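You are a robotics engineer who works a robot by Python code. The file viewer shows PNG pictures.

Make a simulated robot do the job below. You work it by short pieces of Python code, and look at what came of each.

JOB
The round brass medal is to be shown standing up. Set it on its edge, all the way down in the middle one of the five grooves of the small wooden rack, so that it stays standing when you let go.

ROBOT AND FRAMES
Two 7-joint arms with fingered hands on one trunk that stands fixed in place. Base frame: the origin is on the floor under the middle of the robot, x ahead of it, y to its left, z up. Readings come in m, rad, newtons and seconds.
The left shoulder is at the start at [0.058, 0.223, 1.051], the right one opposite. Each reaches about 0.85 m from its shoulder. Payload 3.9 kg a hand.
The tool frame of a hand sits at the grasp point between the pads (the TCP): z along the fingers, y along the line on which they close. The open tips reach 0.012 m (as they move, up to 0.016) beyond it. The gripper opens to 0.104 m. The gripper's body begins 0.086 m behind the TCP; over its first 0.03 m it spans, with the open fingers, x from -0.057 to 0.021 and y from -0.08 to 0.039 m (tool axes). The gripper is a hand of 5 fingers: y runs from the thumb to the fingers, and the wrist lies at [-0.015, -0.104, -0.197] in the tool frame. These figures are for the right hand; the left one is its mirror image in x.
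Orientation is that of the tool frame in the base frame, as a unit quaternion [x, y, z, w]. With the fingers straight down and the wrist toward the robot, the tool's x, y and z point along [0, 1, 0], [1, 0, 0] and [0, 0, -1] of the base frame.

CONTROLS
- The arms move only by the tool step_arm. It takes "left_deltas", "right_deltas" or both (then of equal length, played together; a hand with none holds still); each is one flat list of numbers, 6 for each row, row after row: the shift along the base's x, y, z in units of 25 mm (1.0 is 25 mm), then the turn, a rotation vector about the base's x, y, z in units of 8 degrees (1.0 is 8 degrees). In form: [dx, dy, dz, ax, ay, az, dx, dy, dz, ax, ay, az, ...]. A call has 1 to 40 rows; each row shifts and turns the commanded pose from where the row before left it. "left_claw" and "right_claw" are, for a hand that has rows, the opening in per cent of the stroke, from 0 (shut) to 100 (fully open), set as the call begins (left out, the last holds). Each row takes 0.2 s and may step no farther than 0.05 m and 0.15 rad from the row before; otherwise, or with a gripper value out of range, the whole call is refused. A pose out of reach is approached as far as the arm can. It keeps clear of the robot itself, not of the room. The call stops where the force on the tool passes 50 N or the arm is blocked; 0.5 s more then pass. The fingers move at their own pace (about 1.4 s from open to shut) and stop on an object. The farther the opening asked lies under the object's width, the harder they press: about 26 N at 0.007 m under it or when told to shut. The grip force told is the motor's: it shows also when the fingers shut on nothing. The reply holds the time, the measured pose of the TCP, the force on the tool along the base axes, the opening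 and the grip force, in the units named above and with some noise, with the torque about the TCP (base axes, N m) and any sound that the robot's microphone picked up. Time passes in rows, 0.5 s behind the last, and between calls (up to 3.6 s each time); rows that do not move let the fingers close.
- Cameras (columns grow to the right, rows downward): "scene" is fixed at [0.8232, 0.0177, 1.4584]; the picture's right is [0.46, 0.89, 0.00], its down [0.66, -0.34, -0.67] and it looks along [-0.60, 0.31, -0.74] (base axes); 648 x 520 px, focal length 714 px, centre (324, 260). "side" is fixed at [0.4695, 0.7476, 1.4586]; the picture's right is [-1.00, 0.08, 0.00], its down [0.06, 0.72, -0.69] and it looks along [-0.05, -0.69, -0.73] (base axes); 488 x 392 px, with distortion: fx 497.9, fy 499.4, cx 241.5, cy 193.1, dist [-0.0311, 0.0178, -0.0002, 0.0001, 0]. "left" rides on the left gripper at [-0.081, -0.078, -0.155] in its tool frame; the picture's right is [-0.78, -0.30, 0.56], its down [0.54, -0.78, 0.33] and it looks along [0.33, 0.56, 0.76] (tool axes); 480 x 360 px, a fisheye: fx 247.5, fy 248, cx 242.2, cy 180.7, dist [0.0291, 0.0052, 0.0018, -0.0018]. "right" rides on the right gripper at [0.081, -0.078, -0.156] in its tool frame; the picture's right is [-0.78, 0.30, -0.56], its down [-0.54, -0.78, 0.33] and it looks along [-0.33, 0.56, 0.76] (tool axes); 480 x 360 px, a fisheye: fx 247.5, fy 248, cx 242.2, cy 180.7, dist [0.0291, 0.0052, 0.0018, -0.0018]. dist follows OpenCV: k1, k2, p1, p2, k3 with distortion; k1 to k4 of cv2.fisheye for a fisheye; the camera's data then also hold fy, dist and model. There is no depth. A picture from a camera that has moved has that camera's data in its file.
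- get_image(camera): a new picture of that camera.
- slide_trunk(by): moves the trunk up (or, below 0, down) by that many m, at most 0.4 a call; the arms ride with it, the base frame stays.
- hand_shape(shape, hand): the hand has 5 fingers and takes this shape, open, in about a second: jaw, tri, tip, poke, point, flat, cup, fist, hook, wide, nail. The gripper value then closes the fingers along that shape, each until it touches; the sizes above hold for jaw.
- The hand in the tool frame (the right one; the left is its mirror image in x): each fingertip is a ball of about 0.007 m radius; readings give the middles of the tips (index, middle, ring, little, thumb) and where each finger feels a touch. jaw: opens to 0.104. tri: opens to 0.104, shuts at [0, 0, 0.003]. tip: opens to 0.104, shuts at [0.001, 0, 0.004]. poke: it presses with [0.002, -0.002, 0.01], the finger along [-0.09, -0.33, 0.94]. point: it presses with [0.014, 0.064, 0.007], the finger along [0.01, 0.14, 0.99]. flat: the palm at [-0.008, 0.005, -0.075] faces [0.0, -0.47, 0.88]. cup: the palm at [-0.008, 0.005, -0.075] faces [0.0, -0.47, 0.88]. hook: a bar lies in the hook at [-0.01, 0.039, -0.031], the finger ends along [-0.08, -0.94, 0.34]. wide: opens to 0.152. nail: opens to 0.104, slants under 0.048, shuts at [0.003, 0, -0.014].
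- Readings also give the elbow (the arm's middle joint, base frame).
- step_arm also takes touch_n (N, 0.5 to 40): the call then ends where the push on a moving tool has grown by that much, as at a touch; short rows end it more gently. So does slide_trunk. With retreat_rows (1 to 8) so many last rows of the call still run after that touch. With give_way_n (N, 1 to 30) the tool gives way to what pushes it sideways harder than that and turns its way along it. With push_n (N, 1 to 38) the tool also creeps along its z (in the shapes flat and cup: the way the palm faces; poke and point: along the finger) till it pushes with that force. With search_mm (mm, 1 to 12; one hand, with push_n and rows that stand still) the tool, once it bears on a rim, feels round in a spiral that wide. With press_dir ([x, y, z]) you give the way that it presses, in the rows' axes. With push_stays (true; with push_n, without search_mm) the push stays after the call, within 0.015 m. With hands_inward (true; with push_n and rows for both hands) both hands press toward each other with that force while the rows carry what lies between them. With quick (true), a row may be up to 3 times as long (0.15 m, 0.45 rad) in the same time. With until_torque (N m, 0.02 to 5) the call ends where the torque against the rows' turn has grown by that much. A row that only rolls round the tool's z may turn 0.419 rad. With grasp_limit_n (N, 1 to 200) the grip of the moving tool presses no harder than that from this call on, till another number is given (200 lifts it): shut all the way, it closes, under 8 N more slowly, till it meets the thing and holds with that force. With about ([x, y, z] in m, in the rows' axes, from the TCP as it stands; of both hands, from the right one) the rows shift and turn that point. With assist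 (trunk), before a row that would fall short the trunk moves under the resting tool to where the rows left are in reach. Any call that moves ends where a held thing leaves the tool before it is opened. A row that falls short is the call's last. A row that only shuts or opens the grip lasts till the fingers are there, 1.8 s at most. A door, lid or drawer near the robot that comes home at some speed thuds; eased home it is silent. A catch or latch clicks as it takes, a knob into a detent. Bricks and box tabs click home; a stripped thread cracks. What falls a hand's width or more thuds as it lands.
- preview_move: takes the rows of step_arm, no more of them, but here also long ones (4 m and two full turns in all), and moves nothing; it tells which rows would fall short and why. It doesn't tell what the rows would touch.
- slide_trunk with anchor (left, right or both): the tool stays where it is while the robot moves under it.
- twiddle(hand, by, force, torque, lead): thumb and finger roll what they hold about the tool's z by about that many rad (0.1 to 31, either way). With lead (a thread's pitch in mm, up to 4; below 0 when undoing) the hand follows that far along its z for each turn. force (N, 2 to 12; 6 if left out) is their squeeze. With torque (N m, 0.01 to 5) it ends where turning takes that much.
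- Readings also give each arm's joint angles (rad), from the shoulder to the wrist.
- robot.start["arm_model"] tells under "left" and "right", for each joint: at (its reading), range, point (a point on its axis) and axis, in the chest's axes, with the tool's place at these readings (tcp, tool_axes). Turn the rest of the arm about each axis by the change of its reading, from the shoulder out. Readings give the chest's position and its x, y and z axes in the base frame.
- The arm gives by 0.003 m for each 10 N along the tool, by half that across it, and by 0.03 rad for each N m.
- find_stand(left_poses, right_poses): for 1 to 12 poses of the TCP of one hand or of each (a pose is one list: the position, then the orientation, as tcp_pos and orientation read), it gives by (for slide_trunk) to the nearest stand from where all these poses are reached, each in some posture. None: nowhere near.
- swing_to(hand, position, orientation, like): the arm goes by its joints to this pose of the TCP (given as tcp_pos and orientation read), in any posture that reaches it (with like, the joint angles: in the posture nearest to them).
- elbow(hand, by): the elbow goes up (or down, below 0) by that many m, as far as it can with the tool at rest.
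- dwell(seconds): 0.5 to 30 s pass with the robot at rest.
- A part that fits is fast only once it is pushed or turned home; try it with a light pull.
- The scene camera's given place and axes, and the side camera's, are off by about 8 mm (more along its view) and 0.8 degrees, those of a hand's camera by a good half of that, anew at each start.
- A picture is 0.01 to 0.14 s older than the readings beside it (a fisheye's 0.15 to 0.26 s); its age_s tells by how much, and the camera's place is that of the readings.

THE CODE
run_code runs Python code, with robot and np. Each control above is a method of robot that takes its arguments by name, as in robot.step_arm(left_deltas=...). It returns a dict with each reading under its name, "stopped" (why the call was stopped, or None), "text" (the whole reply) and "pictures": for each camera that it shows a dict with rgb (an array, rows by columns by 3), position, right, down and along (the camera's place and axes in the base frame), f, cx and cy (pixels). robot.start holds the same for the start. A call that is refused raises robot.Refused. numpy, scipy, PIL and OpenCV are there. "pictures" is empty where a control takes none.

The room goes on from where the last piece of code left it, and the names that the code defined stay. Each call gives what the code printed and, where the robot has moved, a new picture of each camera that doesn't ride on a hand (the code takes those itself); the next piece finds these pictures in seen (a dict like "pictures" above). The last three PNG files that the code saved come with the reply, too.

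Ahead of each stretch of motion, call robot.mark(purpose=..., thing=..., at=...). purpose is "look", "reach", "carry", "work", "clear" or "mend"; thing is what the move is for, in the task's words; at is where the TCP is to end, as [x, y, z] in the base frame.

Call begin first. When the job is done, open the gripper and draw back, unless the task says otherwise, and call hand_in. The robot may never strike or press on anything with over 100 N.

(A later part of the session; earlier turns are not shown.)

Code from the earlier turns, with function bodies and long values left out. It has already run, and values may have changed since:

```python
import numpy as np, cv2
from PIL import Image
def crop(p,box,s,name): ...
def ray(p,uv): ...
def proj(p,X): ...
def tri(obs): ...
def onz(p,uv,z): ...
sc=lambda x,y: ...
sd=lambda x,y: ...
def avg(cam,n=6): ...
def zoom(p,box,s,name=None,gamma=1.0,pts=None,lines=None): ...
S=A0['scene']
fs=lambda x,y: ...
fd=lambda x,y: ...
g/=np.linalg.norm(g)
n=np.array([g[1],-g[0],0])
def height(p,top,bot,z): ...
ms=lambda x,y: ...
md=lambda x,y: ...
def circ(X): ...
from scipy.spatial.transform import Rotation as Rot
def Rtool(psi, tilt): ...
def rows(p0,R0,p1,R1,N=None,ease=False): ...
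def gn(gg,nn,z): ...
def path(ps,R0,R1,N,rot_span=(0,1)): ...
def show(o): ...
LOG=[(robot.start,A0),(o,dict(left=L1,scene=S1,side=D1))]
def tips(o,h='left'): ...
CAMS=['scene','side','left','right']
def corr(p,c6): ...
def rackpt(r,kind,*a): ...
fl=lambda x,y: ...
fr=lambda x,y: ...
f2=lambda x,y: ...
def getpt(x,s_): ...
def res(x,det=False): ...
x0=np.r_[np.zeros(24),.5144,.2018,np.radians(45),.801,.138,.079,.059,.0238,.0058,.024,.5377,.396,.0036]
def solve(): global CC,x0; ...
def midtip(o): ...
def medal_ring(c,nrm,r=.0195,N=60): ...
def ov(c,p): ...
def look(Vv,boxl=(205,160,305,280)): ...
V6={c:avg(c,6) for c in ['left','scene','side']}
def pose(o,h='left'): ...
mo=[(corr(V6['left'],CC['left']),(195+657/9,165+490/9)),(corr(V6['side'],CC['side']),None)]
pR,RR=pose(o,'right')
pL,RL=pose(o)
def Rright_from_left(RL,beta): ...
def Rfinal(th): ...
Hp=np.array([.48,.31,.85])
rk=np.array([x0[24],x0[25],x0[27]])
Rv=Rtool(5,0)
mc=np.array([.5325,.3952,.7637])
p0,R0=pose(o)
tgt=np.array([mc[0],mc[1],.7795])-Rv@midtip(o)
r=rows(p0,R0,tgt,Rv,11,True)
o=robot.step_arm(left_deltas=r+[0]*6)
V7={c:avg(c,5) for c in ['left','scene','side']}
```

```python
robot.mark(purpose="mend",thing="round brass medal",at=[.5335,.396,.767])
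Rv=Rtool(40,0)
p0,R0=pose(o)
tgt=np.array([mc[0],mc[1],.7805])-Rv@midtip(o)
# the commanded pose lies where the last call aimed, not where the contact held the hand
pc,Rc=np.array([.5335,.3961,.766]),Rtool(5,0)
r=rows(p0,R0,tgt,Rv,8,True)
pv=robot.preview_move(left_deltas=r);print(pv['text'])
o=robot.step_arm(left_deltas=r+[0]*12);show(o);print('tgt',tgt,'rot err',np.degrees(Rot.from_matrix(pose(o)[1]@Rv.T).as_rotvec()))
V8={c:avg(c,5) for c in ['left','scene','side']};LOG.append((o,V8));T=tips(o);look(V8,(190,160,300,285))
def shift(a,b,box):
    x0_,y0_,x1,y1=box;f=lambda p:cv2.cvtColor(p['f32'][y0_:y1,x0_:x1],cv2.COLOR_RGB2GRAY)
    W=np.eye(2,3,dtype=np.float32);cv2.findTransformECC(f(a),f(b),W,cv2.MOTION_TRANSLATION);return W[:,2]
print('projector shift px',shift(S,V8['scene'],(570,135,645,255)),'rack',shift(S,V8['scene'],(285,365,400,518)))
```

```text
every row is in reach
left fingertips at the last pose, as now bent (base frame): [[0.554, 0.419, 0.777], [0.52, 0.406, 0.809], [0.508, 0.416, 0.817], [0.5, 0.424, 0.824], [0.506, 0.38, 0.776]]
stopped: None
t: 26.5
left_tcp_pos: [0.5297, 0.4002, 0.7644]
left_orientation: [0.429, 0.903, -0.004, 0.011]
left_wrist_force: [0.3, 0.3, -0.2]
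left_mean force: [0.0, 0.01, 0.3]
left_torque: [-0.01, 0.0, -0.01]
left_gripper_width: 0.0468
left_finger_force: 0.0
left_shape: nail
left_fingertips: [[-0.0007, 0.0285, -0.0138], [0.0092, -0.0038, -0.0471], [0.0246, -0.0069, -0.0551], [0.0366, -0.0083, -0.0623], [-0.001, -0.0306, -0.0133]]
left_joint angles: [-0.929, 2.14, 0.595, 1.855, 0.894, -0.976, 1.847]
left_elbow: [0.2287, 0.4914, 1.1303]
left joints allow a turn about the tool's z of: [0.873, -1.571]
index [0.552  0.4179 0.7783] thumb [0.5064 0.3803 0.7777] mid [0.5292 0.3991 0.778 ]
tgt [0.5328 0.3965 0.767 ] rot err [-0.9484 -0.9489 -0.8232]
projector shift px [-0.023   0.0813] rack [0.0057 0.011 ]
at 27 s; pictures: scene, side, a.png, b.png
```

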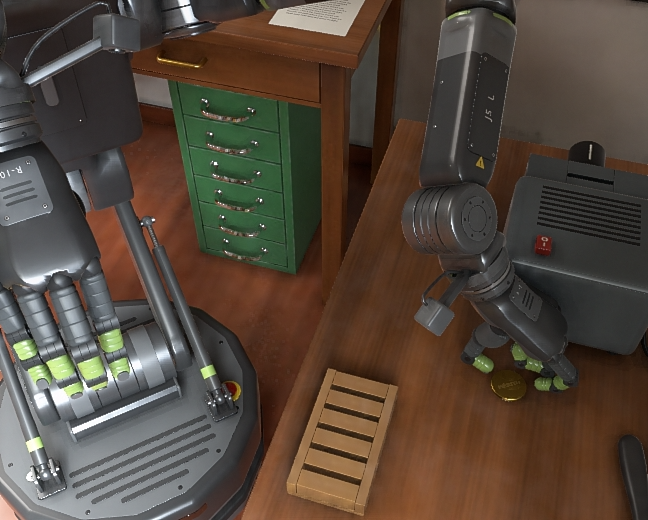

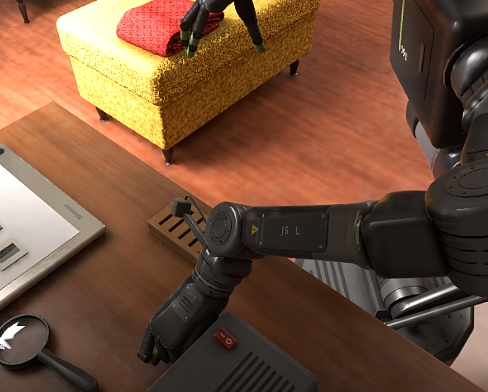

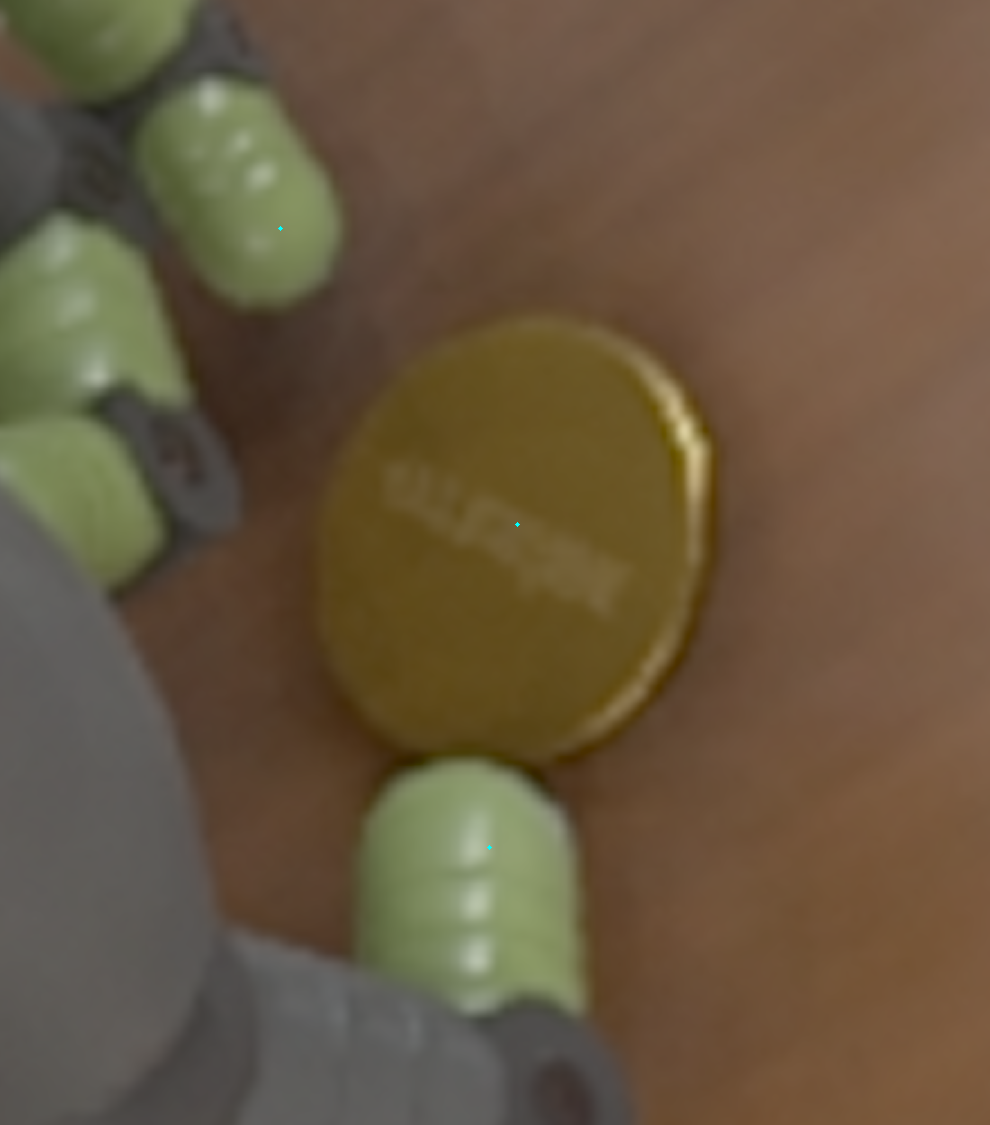

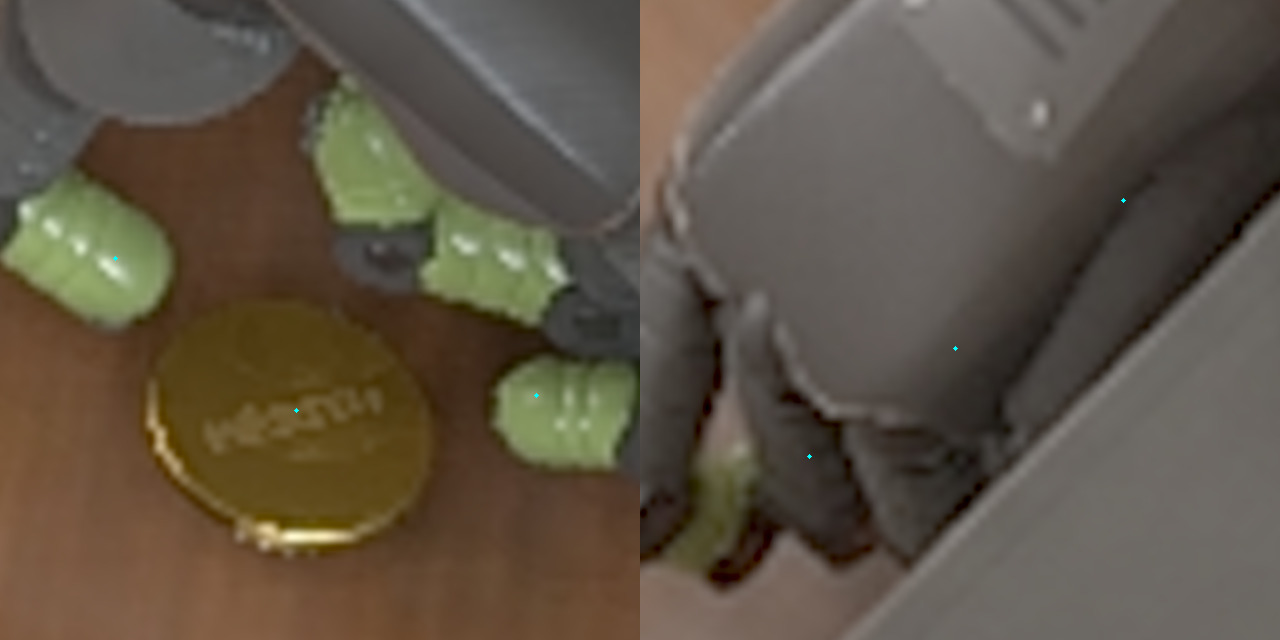

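```python
mc=np.array([.5322,.3949,.7637])
p0,R0=pose(o)
tgt=np.array([mc[0],mc[1],.7745])-Rv@midtip(o)
robot.mark(purpose="reach",thing="round brass medal",at=[float(tgt[0]),float(tgt[1]),.756])
r=rows(p0,R0,tgt,Rv,3)+rows([0,0,0],Rv,[0,0,-.009],Rv,7)
o=robot.step_arm(left_deltas=r,touch_n=3);show(o);print('tgt',tgt,'rot err',np.degrees(Rot.from_matrix(pose(o)[1]@Rv.T).as_rotvec()))
V9={c:avg(c,5) for c in ['left','scene','side']};LOG.append((o,V9));T=tips(o);look(V9,(190,160,300,285))
```

```text
stopped: stopped in row 9 (left hand): the force on the tool changed by as much as was asked; the commanded pose now lies on the row's line, as far along as the tool got
t: 28.8
left_tcp_pos: [0.5334, 0.3954, 0.7545]
left_orientation: [0.422, 0.907, -0.002, 0.002]
left_wrist_force: [-0.7, 0.0, 2.1]
left_torque: [-0.02, 0.02, 0.0]
left_gripper_width: 0.0466
left_finger_force: 0.1
left_shape: nail
left_fingertips: [[-0.0007, 0.0285, -0.0138], [0.0092, -0.0038, -0.0471], [0.0246, -0.0069, -0.0551], [0.0366, -0.0083, -0.0623], [-0.001, -0.0306, -0.0133]]
left_touch: [-, -, -, -, [0.0026, -0.026, -0.0065]]
left_joint angles: [-0.967, 2.187, 0.604, 1.827, 0.904, -0.988, 1.878]
left_elbow: [0.24, 0.4851, 1.1281]
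left joints allow a turn about the tool's z of: [0.873, -1.396]
stopped in row 9 (left hand): the force on the tool changed by as much as was asked; the commanded pose now lies on the row's line, as far along as the tool got
index [0.5556 0.4133 0.7682] thumb [0.5106 0.375  0.7679] mid [0.5331 0.3941 0.7681]
tgt [0.5325 0.3962 0.761 ] rot err [-0.3045 -0.1108  0.0977]
at 29 s; pictures: scene, side, a.png, b.png
```

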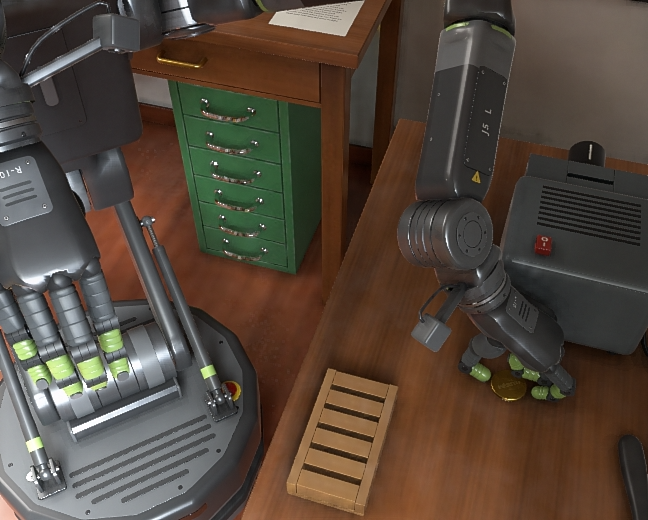

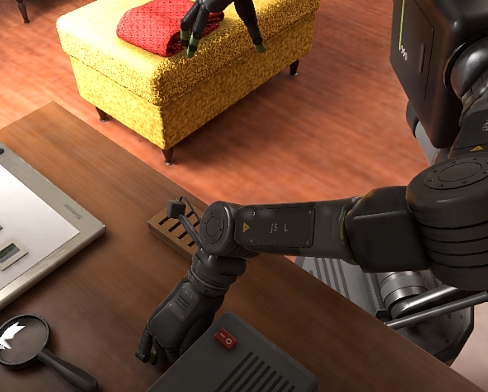

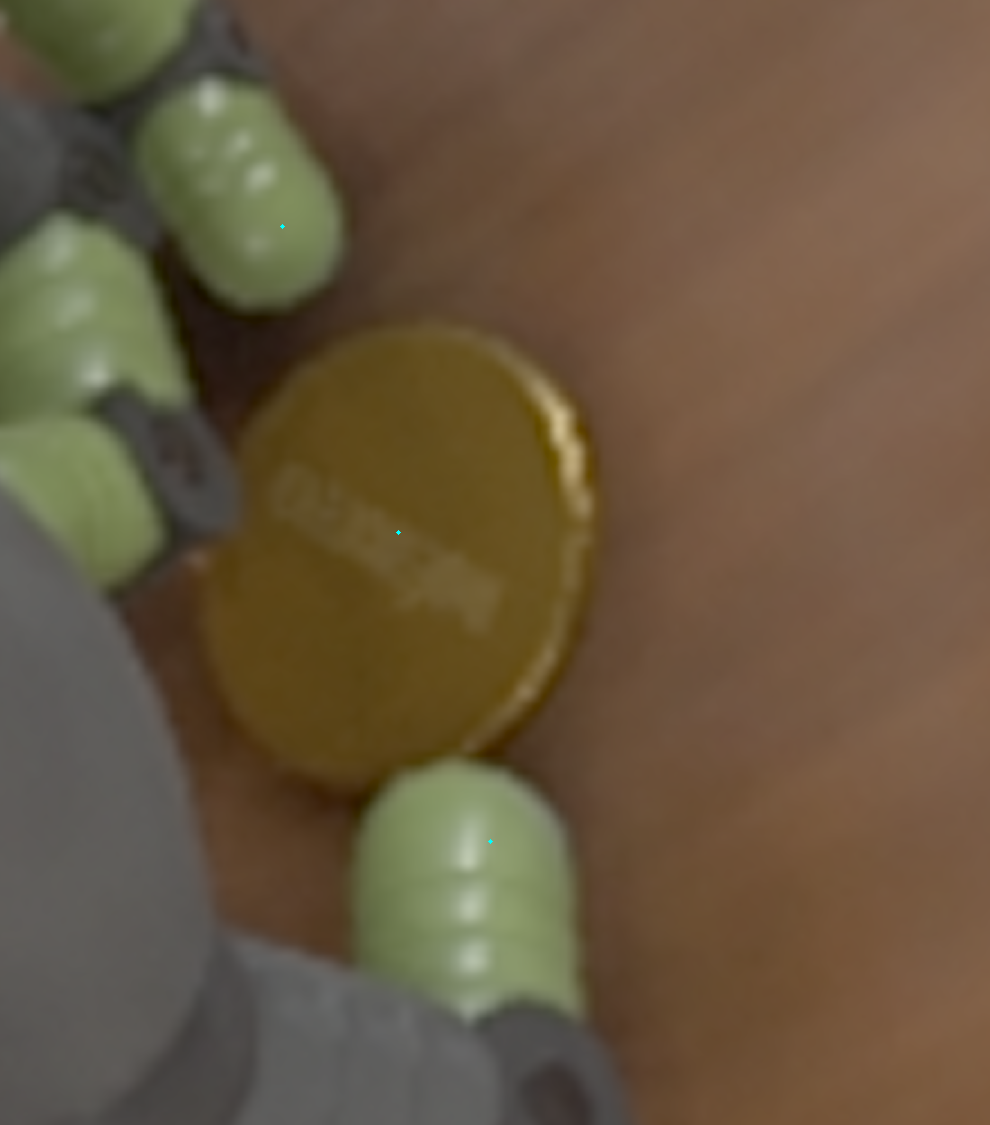

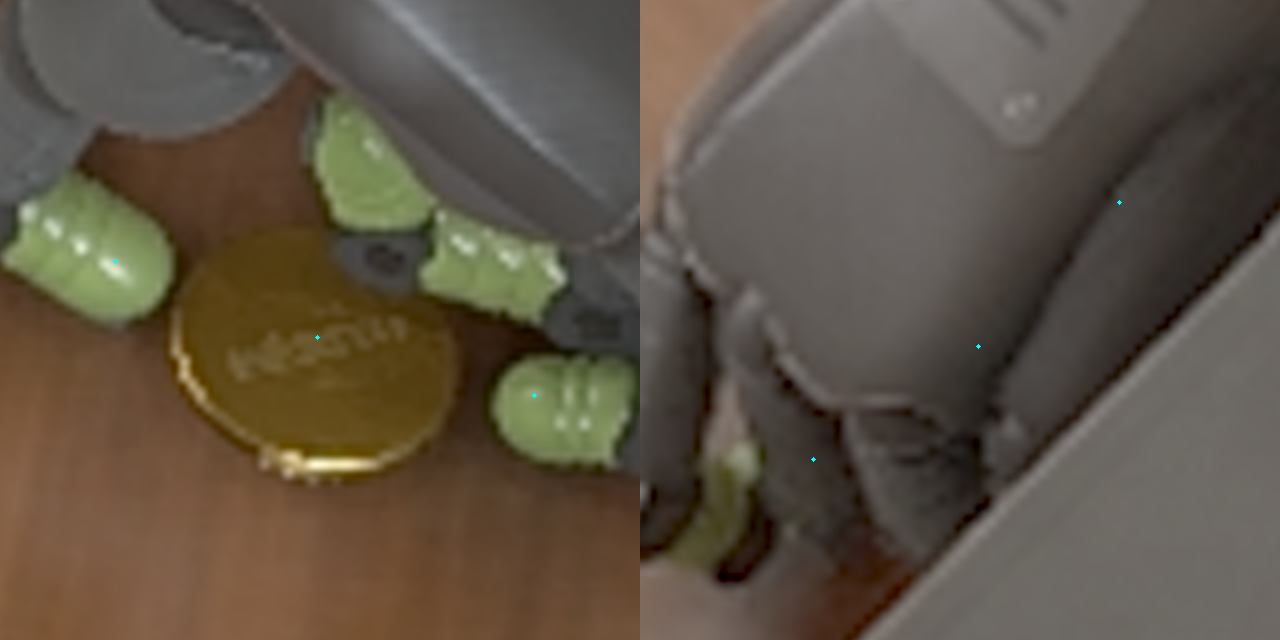

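```python
o=robot.step_arm(left_deltas=[0]*18,push_n=4);show(o)
o=robot.step_arm(left_deltas=[0]*24,left_claw=0,grasp_limit_n=5,push_n=4);show(o)
V10={c:avg(c,3) for c in ['left','scene','side']};LOG.append((o,V10));T=tips(o);look(V10,(190,160,300,285))
```

```text
stopped: None
t: 29.6
left_tcp_pos: [0.5331, 0.3956, 0.7544]
left_orientation: [0.422, 0.907, -0.001, 0.002]
left_wrist_force: [0.7, 0.8, 3.2]
left_mean force: [0.46, 0.03, 2.48]
left_torque: [-0.03, 0.03, -0.03]
left_gripper_width: 0.0464
left_finger_force: 0.0
left_shape: nail
left_fingertips: [[-0.0007, 0.0285, -0.0138], [0.0092, -0.0038, -0.0471], [0.0246, -0.0069, -0.0551], [0.0366, -0.0083, -0.0623], [-0.0007, -0.0308, -0.0152]]
left_touch: [[-0.0041, 0.0273, -0.0057], -, -, -, [0.0014, -0.0267, -0.0065]]
left_joint angles: [-0.967, 2.183, 0.604, 1.829, 0.901, -0.986, 1.878]
left_elbow: [0.24, 0.4851, 1.1281]
left joints allow a turn about the tool's z of: [2.443, -1.396]
index [0.5553 0.4135 0.7682] thumb [0.5099 0.3753 0.7696] mid [0.5326 0.3944 0.7689]
stopped: None
t: 30.9
left_tcp_pos: [0.5335, 0.397, 0.7531]
left_orientation: [0.422, 0.907, 0.0, 0.003]
left_wrist_force: [0.7, 0.0, 4.0]
left_mean force: [0.53, 0.44, 3.27]
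left_torque: [0.01, -0.02, 0.0]
left_gripper_width: 0.0352
left_finger_force: 4.6
left_shape: nail
left_fingertips: [[-0.0022, 0.0242, -0.0145], [0.0092, -0.004, -0.0503], [0.0245, -0.0071, -0.0586], [0.0357, -0.0078, -0.0646], [-0.0007, -0.0257, -0.0157]]
left_touch: [[-0.0019, 0.0199, -0.0086], -, -, -, [0.0008, -0.0202, -0.0101]]
left_joint angles: [-0.97, 2.185, 0.604, 1.827, 0.897, -0.986, 1.883]
left_elbow: [0.24, 0.4851, 1.1281]
left joints allow a turn about the tool's z of: [2.443, -1.396]
index [0.5533 0.4109 0.7677] thumb [0.5142 0.38   0.7687] mid [0.5338 0.3954 0.7682]
at 31 s; pictures: scene, side, a.png, b.png
```

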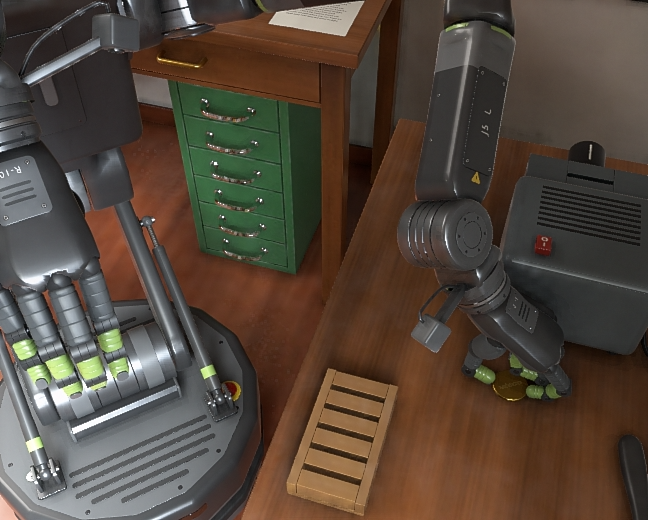

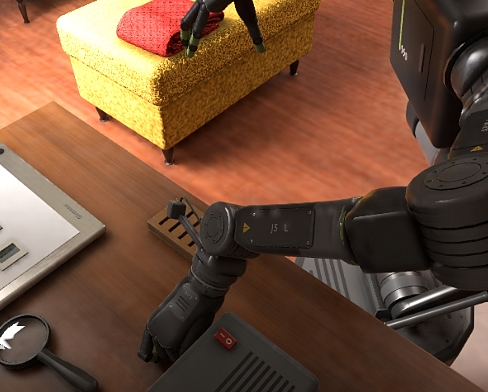

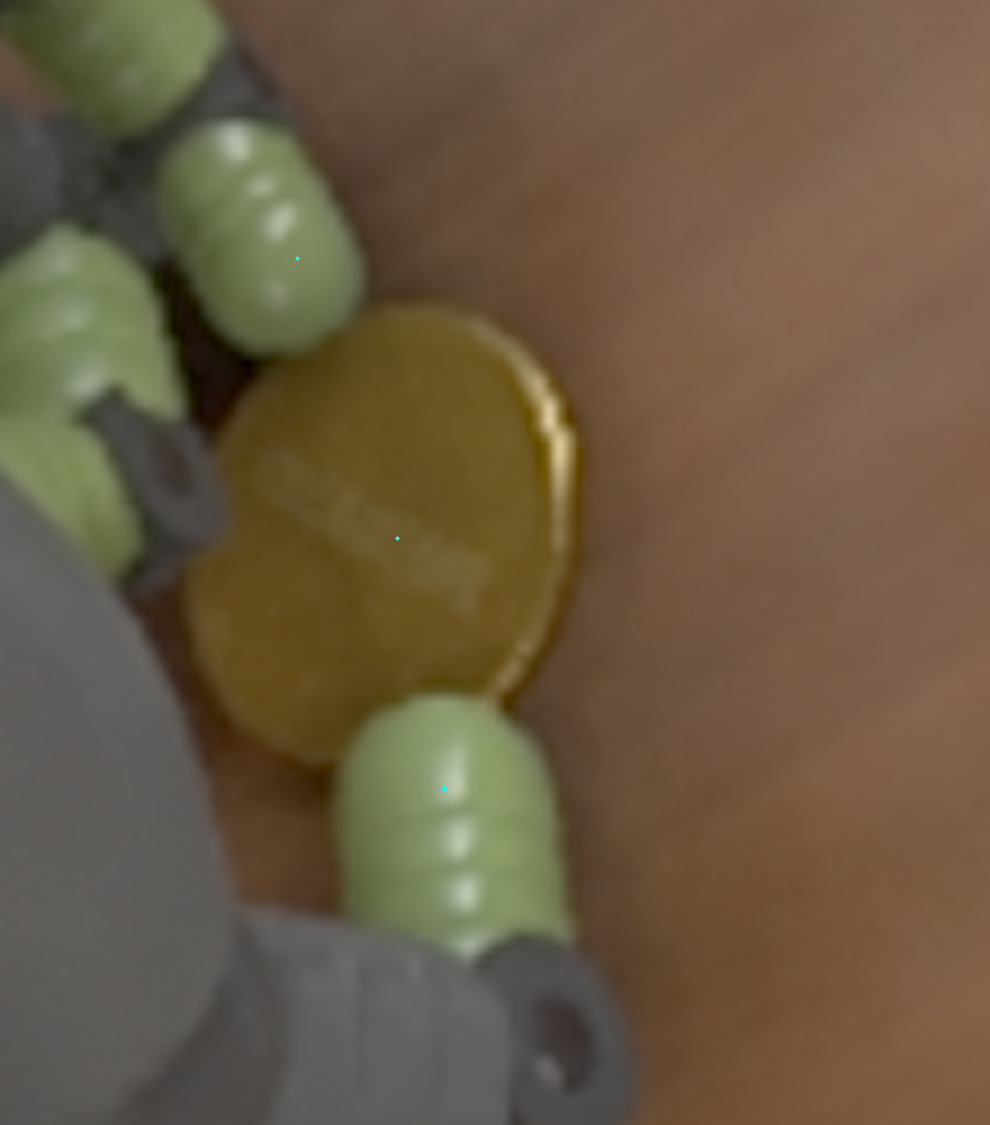

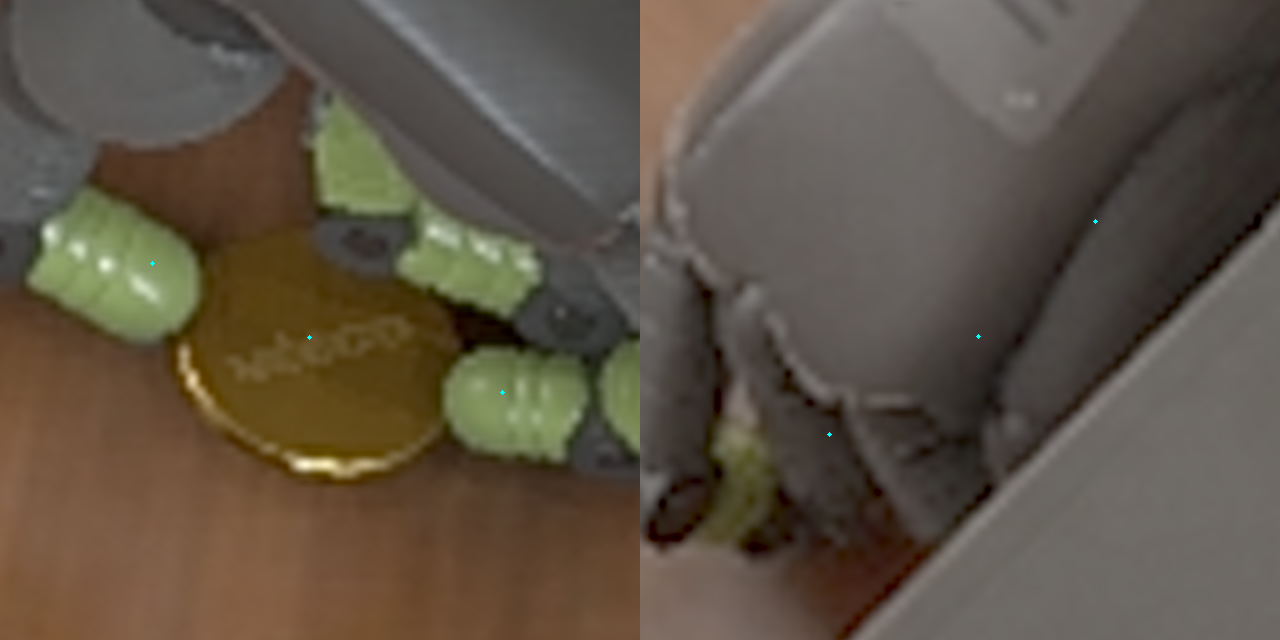

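```python
Hp=np.array([.48,.31,.85])
robot.mark(purpose="carry",thing="round brass medal",at=[.48,.31,.85])
o=robot.step_arm(left_deltas=rows([0,0,0],Rv,[0,0,.009],Rv,3));show(o)
V11={c:avg(c,2) for c in ['left','scene','side']};LOG.append((o,V11));T=tips(o);look(V11,(190,160,300,285))
```

```text
stopped: None
t: 32.0
left_tcp_pos: [0.5322, 0.396, 0.7609]
left_orientation: [0.421, 0.907, -0.001, 0.002]
left_wrist_force: [-0.4, -0.1, 0.4]
left_torque: [0.0, -0.04, 0.05]
left_gripper_width: 0.0343
left_finger_force: 4.6
left_shape: nail
left_fingertips: [[-0.0022, 0.0242, -0.0145], [0.0085, -0.0036, -0.0562], [0.0252, -0.0052, -0.0638], [0.0364, -0.0055, -0.0692], [-0.0007, -0.0257, -0.0157]]
left_touch: [[0.0001, 0.0199, -0.008], -, -, -, [-0.0007, -0.0204, -0.0076]]
left_joint angles: [-0.929, 2.208, 0.555, 1.833, 0.92, -0.967, 1.894]
left_elbow: [0.2443, 0.481, 1.1409]
left joints allow a turn about the tool's z of: [0.873, -1.396]
index [0.5521 0.41   0.7754] thumb [0.513  0.3789 0.7766] mid [0.5325 0.3945 0.776 ]
at 32 s; pictures: scene, side, a.png, b.png
```

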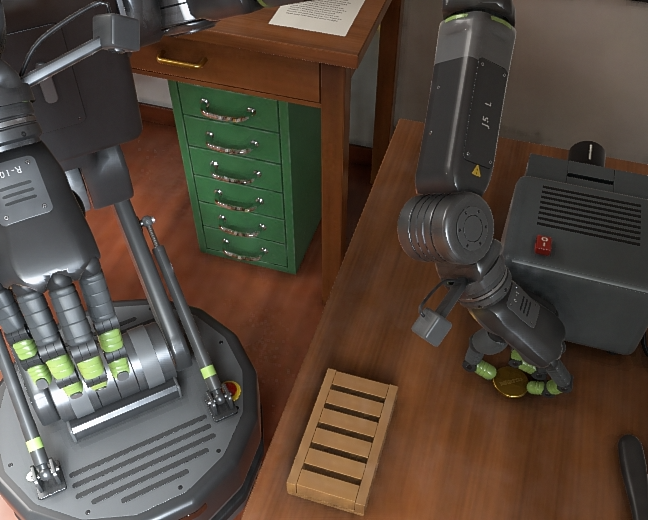

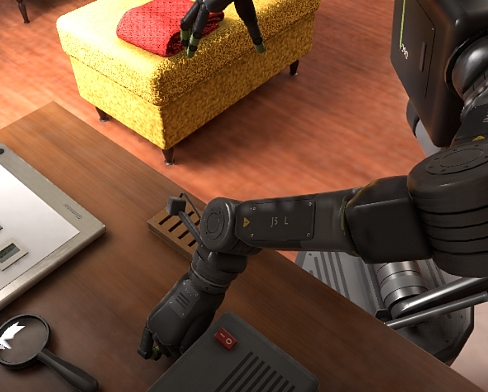

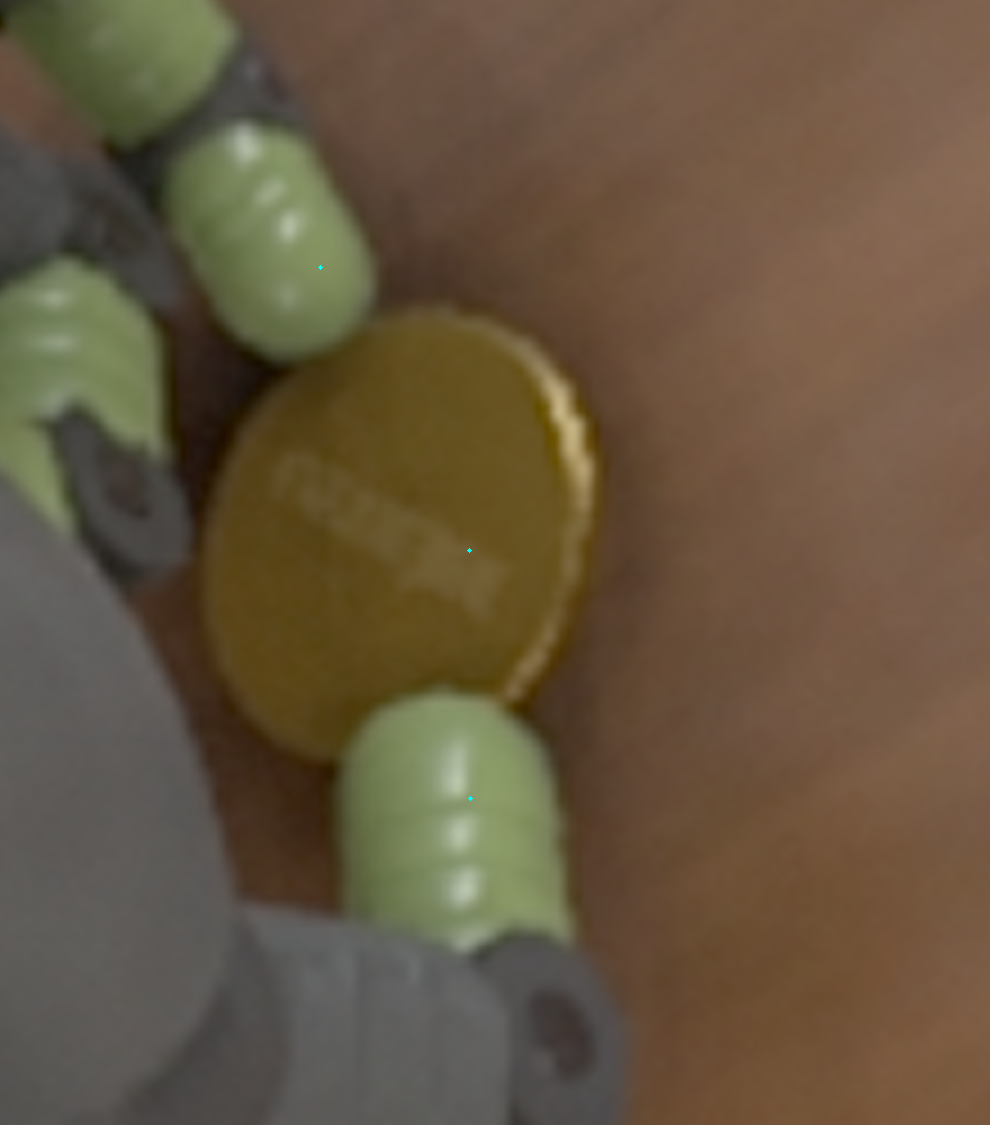

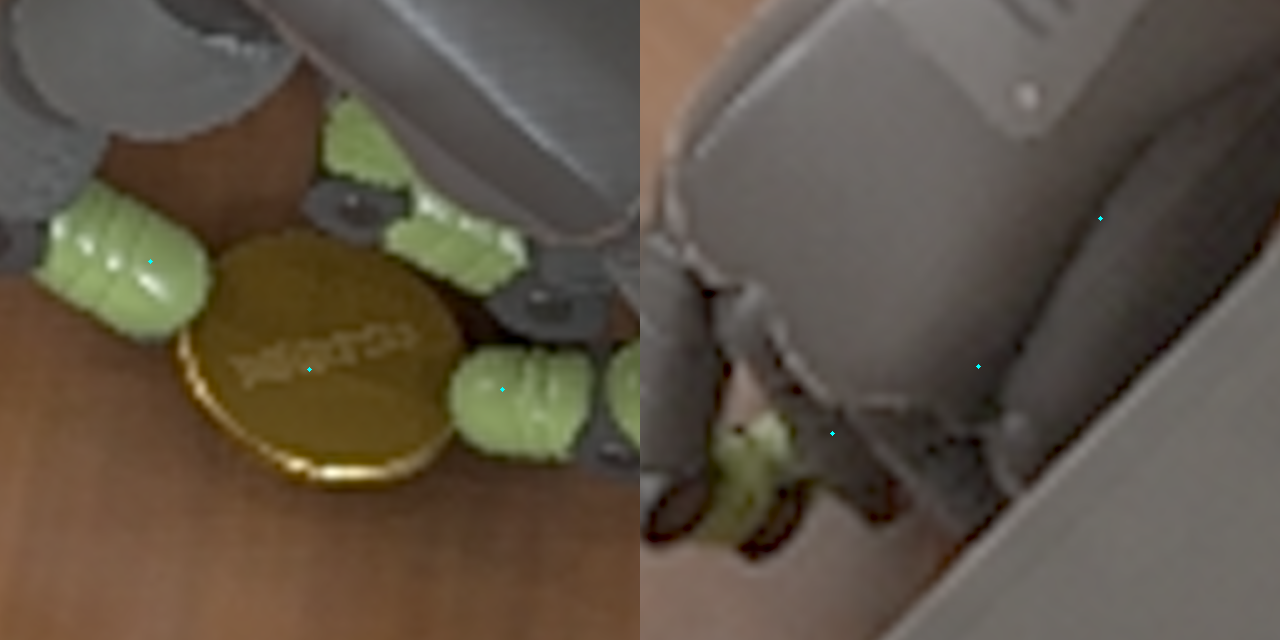

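```python
def show(o,hs=('left',)):
    print('stopped:',o['stopped'])
    skip=tuple(h for h in ['left','right'] if h not in hs)+('chest','trunk')
    print('\n'.join(l for l in o['text'].split('\n') if not l.startswith(skip) and 'elbow' not in l))
    for h in hs:
        T=tips(o,h);print(h,'index',T[0],'thumb',T[4],'mid',(T[0]+T[4])/2)
robot.mark(purpose="reach",thing="round brass medal",at=[.477,.30,.86])
o=robot.hand_shape(shape='tip',hand='right');show(o,('left','right'))
V12={c:avg(c,3) for c in ['left','scene','side','right']};LOG.append((o,V12));T=tips(o)
print('medal shift px in left cam',shift(V11['left'],V12['left'],(232,198,258,232)))
zoom(V12['right'],(0,0,480,360),2,'a.png',gamma=.7)
```

```text
stopped: None
t: 32.9
left_tcp_pos: [0.5324, 0.3957, 0.7608]
left_orientation: [0.421, 0.907, -0.001, 0.002]
left_wrist_force: [-0.4, -0.2, -0.5]
left_torque: [-0.02, -0.01, -0.01]
left_gripper_width: 0.0343
left_finger_force: 5.3
left_shape: nail
left_fingertips: [[-0.0022, 0.0242, -0.0145], [0.0085, -0.0036, -0.0562], [0.0252, -0.0052, -0.0638], [0.0364, -0.0055, -0.0692], [-0.0007, -0.0257, -0.0157]]
left_touch: [[-0.0002, 0.0208, -0.008], -, -, -, [-0.0011, -0.0201, -0.0076]]
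left_joint angles: [-0.93, 2.21, 0.555, 1.833, 0.922, -0.967, 1.894]
right_tcp_pos: [0.4363, 0.0077, 1.0163]
right_orientation: [0.708, 0.706, -0.001, 0.001]
right_wrist_force: [0.6, 0.5, 1.0]
right_torque: [0.0, 0.0, -0.01]
right_gripper_width: 0.1021
right_finger_force: 0.1
right_shape: tip
right_fingertips: [[0.0, 0.0572, 0.0035], [-0.0094, -0.0032, -0.0431], [-0.0251, -0.0091, -0.0513], [-0.0373, -0.0091, -0.0559], [-0.0003, -0.058, 0.0017]]
right_joint angles: [1.991, 0.305, -1.318, 1.972, -1.861, 1.826, -1.56]
left index [0.5523 0.4097 0.7753] thumb [0.5132 0.3786 0.7765] mid [0.5327 0.3942 0.7759]
right index [0.4935 0.0075 1.0128] thumb [0.3783 0.0076 1.0146] mid [0.4359 0.0075 1.0137]
medal shift px in left cam [-0.0657 -0.3436]
at 33 s; pictures: scene, side, a.png
```

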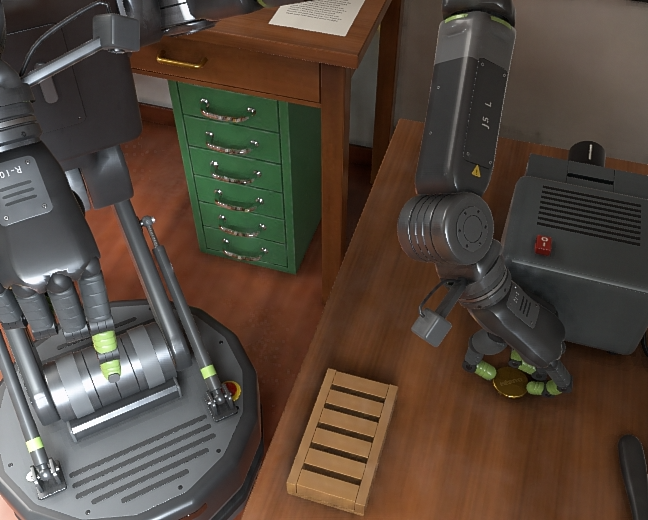

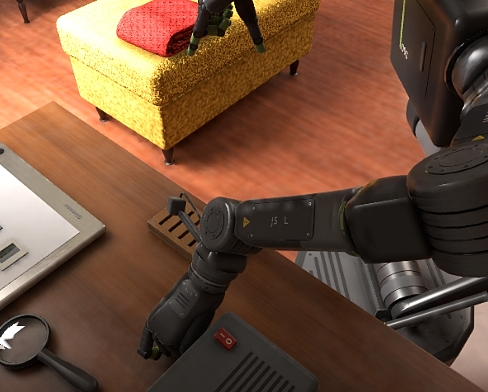

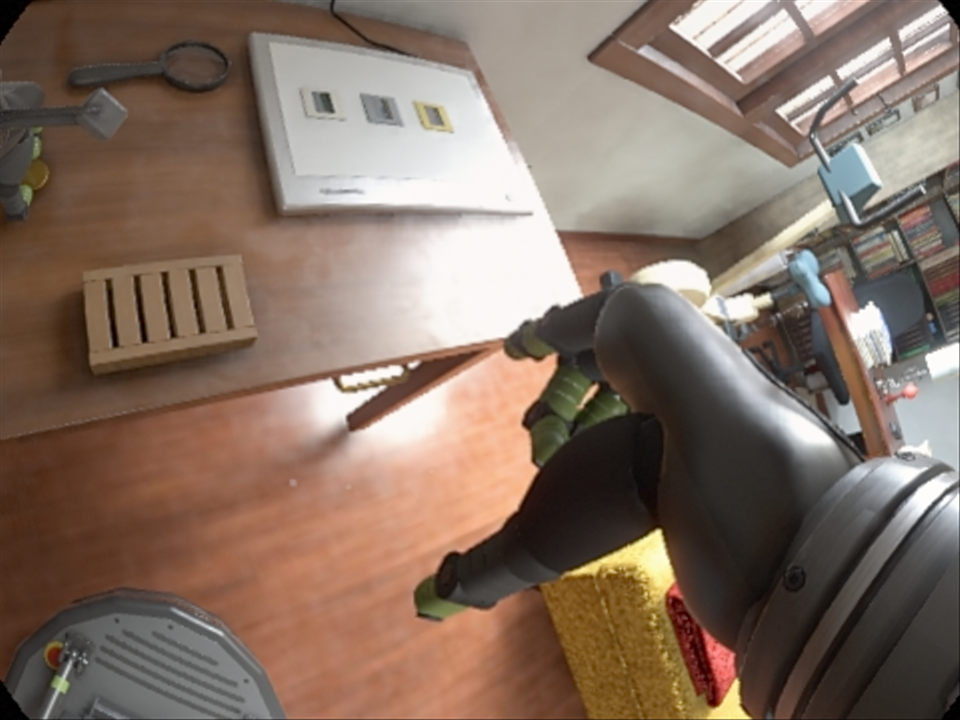

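```python
# rough sphere model of the left hand (right = mirror in x)
HS=np.array([[0,.026,-.014,.009],[0,-.027,-.015,.009],[0,-.048,-.025,.012],[-.003,-.05,-.06,.018],[-.005,-.04,-.1,.025],[-.003,.042,-.025,.009],[-.008,.05,-.045,.011],[-.013,.028,-.08,.012],
 [.012,.03,-.03,.011],[.03,.025,-.036,.011],[.048,.018,-.046,.011],[.04,-.003,-.04,.009],[.045,.005,-.075,.014],[.02,.02,-.085,.02],[.04,-.035,-.10,.02],[.035,-.065,-.125,.022],[.012,-.05,-.135,.035],[.015,-.075,-.165,.04],[.015,-.104,-.197,.052],[-.085,-.085,-.165,.02],[-.05,-.08,-.165,.012]])
HSR=HS.copy();HSR[[0,1,2,5,6],:3]=[[0,.02,.003],[0,-.02,.003],[0,-.035,-.015],[-.003,.03,-.012],[-.008,.04,-.036]];HSR[:,0]*=-1
def boxd(X,lo,hi):
    Y=np.c_[X@g,X@n,X[:,2]];return np.linalg.norm(np.maximum(0,np.maximum(np.array(lo)-Y,Y-np.array(hi))),axis=1)
rg,rn=rk@g,rk@n
def clear(p,R,H):
    X=p+H[:,:3]@R.T
    return X,[(boxd(X,[.615,-.2,.7],[.8,.025,.9])-H[:,3]).min(),(boxd(X,[rg-.04,rn-.07,.7],[rg+.04,rn+.07,.785])-H[:,3]).min(),(boxd(X,[.428,-.4,.6],[1,.8,.76])-H[:,3]).min()]
def check(XL,RLs,XR,RRs):
    for a,A,b,B in zip(XL,RLs.as_matrix(),XR,RRs.as_matrix()):
        X,c=clear(a,A,HS);Y,d=clear(b,B,HSR)
        hh=(np.linalg.norm(X[:,None]-Y[None],axis=2)-HS[:,3][:,None]-HSR[:,3][None]).min()
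        print('L',np.round(c,3),'R',np.round(d,3),'hh %.3f'%hh)
cL=np.array([0,0,-.0077])
RLh=Rtool(15,-38);RRh=Rright_from_left(RLh,22);Hc=gn(.555,.125,.828)
pLh=Hc-RLh@cL
pinch=Hc-.0125*RLh[:,0]
pre=pinch-RRh@np.array([0,0,.003])-.045*RRh[:,2]
pL,RL=pose(o);pR,RR=pose(o,'right')
lr,XL,RLs=path([pL,gn(.635,.115,.79),pLh],RL,RLh,18,(.2,1))
rr,XR,RRs=path([pR,pre-.07*RRh[:,2]+[0,-.02,.02],pre],RR,RRh,18,(0,.92))
check(XL,RLs,XR,RRs)
print(pLh,pre,np.abs(np.linalg.norm(np.array(rr).reshape(-1,6)[:,3:],axis=1)).max()*np.radians(8),np.linalg.norm(np.array(rr).reshape(-1,6)[:,:3],axis=1).max()*.025)
RF=Rfinal(22)
ex=rows(pre,RRh,pre+.045*RRh[:,2],RRh,1)+[0]*6+rows(pre+.045*RRh[:,2],RRh,rk+[0,0,.05],RF,1)+rows(rk+[0,0,.05],RF,rk+[0,0,.014],RF,1)
exl=[0]*6+rows(pLh,RLh,pLh+[-.06,.06,.1],RLh,1)+[0]*12
pv=robot.preview_move(left_deltas=lr+exl,right_deltas=rr+ex);print(pv['text'])
```

```text
L [0.015 0.076 0.006] R [0.42  0.256 0.264] hh 0.261
L [0.016 0.076 0.009] R [0.411 0.25  0.259] hh 0.249
L [0.017 0.074 0.013] R [0.399 0.242 0.253] hh 0.233
L [0.019 0.071 0.018] R [0.385 0.232 0.245] hh 0.214
L [0.022 0.068 0.023] R [0.368 0.222 0.236] hh 0.191
L [0.022 0.066 0.029] R [0.349 0.211 0.227] hh 0.168
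L [0.018 0.066 0.034] R [0.328 0.2   0.213] hh 0.147
L [0.015 0.065 0.039] R [0.307 0.186 0.199] hh 0.127
L [0.012 0.065 0.044] R [0.286 0.169 0.184] hh 0.109
L [0.01  0.066 0.048] R [0.265 0.153 0.17 ] hh 0.094
L [0.009 0.066 0.051] R [0.244 0.136 0.156] hh 0.081
L [0.009 0.064 0.054] R [0.224 0.121 0.144] hh 0.072
L [0.011 0.062 0.056] R [0.206 0.107 0.131] hh 0.069
L [0.013 0.06  0.058] R [0.19  0.093 0.117] hh 0.070
L [0.016 0.059 0.06 ] R [0.176 0.08  0.105] hh 0.074
L [0.019 0.059 0.06 ] R [0.164 0.069 0.094] hh 0.063
L [0.022 0.059 0.059] R [0.154 0.059 0.084] hh 0.053
L [0.024 0.06  0.058] R [0.145 0.052 0.077] hh 0.046
L [0.026 0.058 0.058] R [0.139 0.047 0.072] hh 0.039
[0.479  0.3042 0.8219] [0.4721 0.2608 0.8631] 0.14474324613998332 0.02149290249957969
every row is in reach
left fingertips at the last pose, as now bent (base frame): [[0.441, 0.378, 0.934], [0.406, 0.405, 0.961], [0.399, 0.421, 0.957], [0.395, 0.433, 0.953], [0.392, 0.366, 0.934]]
right fingertips at the last pose, as now bent (base frame): [[0.469, 0.236, 0.798], [0.506, 0.188, 0.844], [0.518, 0.193, 0.857], [0.525, 0.199, 0.867], [0.552, 0.155, 0.799]]
at 33 s; pictures: scene, side
```

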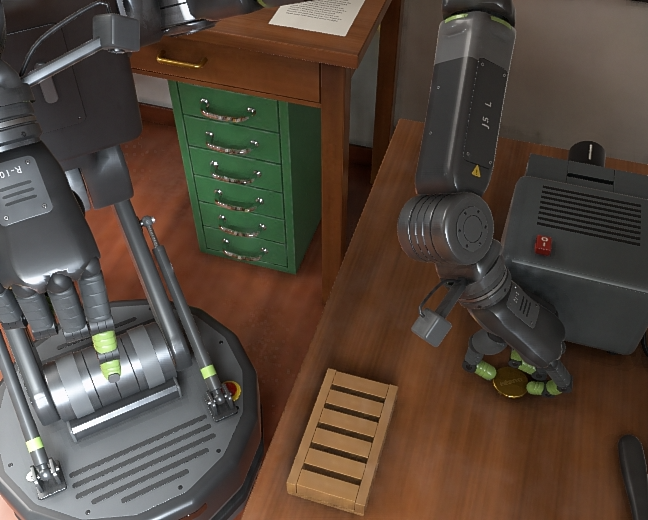

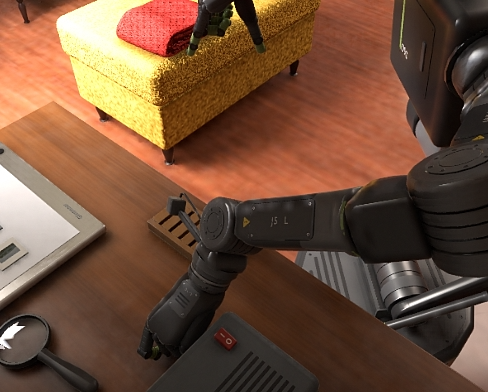

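```python
RLh=Rtool(18,-38);RRh=Rright_from_left(RLh,22);Hc=gn(.548,.138,.83)
pLh=Hc-RLh@cL
pinch=Hc-.0125*RLh[:,0]
pre=pinch-RRh@np.array([0,0,.003])-.035*RRh[:,2]
lr,XL,RLs=path([pL,gn(.625,.128,.79),pLh],RL,RLh,20,(.33,1))
rr,XR,RRs=path([pR,pre-.07*RRh[:,2]+[0,-.02,.02],pre],RR,RRh,20,(0,.95))
check(XL,RLs,XR,RRs)
mx=max(np.linalg.norm(np.array(v).reshape(-1,6)[:,3:],axis=1).max()*np.radians(8) for v in (lr,rr));print(mx)
ex=rows(pre,RRh,pre+.035*RRh[:,2],RRh,1)+[0]*6+rows(pre+.035*RRh[:,2],RRh,rk+[0,0,.05],RF,1)+rows(rk+[0,0,.05],RF,rk+[0,0,.014],RF,1)
exl=[0]*6+rows(pLh,RLh,pLh+[-.06,.06,.1],RLh,1)+[0]*12
pv=robot.preview_move(left_deltas=lr+exl,right_deltas=rr+ex);print(pv['text'].split('\n')[0])
cmin=min(clear(a,A,HS)[1][0] for a,A in zip(XL,RLs.as_matrix()))
if 'every row is in reach' in pv['text'] and mx<.15 and cmin>.014:
    robot.mark(purpose="carry",thing="round brass medal",at=[float(v) for v in pLh])
    o=robot.step_arm(left_deltas=lr+[0]*6,right_deltas=rr+[0]*6,right_claw=24);show(o,('left','right'))
    V13={c:avg(c,5) for c in CAMS};LOG.append((o,V13))
    def look2(Vv,o,c0,extra=None,lines=None,name='a.png'):
        pts=np.r_[tips(o,'left')[[0,4]],tips(o,'right')[[0,4]],[c0]]
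        if extra is not None: pts=np.r_[pts,extra]
        out=[]
        for c,w,s,gm in [('scene',50,7,.7),('side',35,10,.5),('left',70,5,.7),('right',70,5,.7)]:
            q=corr(Vv[c],CC[c]);u=proj(q,c0)[0].astype(int)
            out.append(zoom(Vv[c],(u[0]-w,u[1]-w,u[0]+w,u[1]+w),s,gamma=gm,pts=proj(q,pts),lines=None if lines is None else [proj(q,L) for L in lines]));print(c,'origin',u-w,'scale',s)
        Image.fromarray(np.vstack([np.hstack(out[:2]),np.hstack(out[2:])])).save(name)
    pL,RL=pose(o);look2(V13,o,pL+RL@cL)
```

```text
L [0.015 0.076 0.006] R [0.42  0.256 0.264] hh 0.261
L [0.017 0.075 0.008] R [0.413 0.25  0.26 ] hh 0.250
L [0.019 0.073 0.011] R [0.403 0.243 0.253] hh 0.236
L [0.022 0.069 0.014] R [0.39  0.234 0.246] hh 0.218
L [0.026 0.064 0.018] R [0.376 0.224 0.238] hh 0.198
L [0.03  0.06  0.022] R [0.36  0.214 0.229] hh 0.175
L [0.034 0.055 0.027] R [0.343 0.203 0.219] hh 0.151
L [0.039 0.051 0.031] R [0.325 0.193 0.206] hh 0.126
L [0.039 0.049 0.036] R [0.307 0.179 0.193] hh 0.104
L [0.037 0.048 0.04 ] R [0.288 0.164 0.179] hh 0.085
L [0.034 0.048 0.043] R [0.27  0.148 0.166] hh 0.070
L [0.033 0.049 0.047] R [0.252 0.133 0.154] hh 0.059
L [0.032 0.049 0.05 ] R [0.234 0.119 0.142] hh 0.052
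L [0.031 0.047 0.053] R [0.218 0.106 0.131] hh 0.050
L [0.032 0.047 0.056] R [0.203 0.095 0.119] hh 0.053
L [0.033 0.047 0.058] R [0.19  0.082 0.107] hh 0.060
L [0.034 0.048 0.06 ] R [0.178 0.072 0.097] hh 0.060
L [0.036 0.049 0.061] R [0.168 0.062 0.087] hh 0.050
L [0.037 0.051 0.061] R [0.159 0.054 0.079] hh 0.043
L [0.039 0.052 0.06 ] R [0.152 0.048 0.073] hh 0.037
L [0.04  0.053 0.06 ] R [0.147 0.043 0.068] hh 0.031
0.12914736678923272
every row is in reach
stopped: stopped in row 5 (left hand): the held thing left the tool; the commanded pose is now the measured one
t: 34.3
left_tcp_pos: [0.5316, 0.3838, 0.7703]
left_orientation: [0.422, 0.907, 0.001, 0.0]
left_wrist_force: [-0.1, -0.5, -0.2]
left_torque: [-0.01, 0.05, -0.01]
left_gripper_width: 0.0206
left_finger_force: 0.1
left_shape: nail
left_fingertips: [[-0.003, 0.0148, -0.0129], [0.0094, -0.0034, -0.0473], [0.025, -0.0075, -0.0558], [0.037, -0.0091, -0.0621], [-0.0012, -0.0188, -0.0149]]
left_joint angles: [-0.885, 2.22, 0.564, 1.866, 0.955, -1.007, 1.887]
right_tcp_pos: [0.4423, 0.0357, 1.002]
right_orientation: [0.643, 0.764, 0.056, 0.01]
right_wrist_force: [-0.2, -0.2, -0.3]
right_torque: [-0.04, 0.02, 0.02]
right_gripper_width: 0.0302
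right_finger_force: 3.2
right_shape: tip
right_fingertips: [[0.0016, 0.0206, 0.0036], [-0.0098, -0.0037, -0.047], [-0.0247, -0.0066, -0.0548], [-0.036, -0.0079, -0.0621], [0.0004, -0.0245, 0.0029]]
right_joint angles: [1.993, 0.323, -1.37, 2.037, -1.969, 1.641, -1.611]
left joints allow a turn about the tool's z of: [0.873, -1.396]
right joints allow a turn about the tool's z of: [5.585, -1.047]
stopped in row 5 (left hand): the held thing left the tool; the commanded pose is now the measured one
left index [0.5448 0.391  0.7832] thumb [0.518  0.3707 0.7852] mid [0.5314 0.3809 0.7842]
right index [0.4625 0.041  1.0005] thumb [0.4184 0.0322 0.9967] mid [0.4405 0.0366 0.9986]
scene origin [452 329] scale 7
side origin [142 294] scale 10
left origin [165 148] scale 5
right origin [-21  32] scale 5
at 35 s; pictures: scene, side, a.png
```

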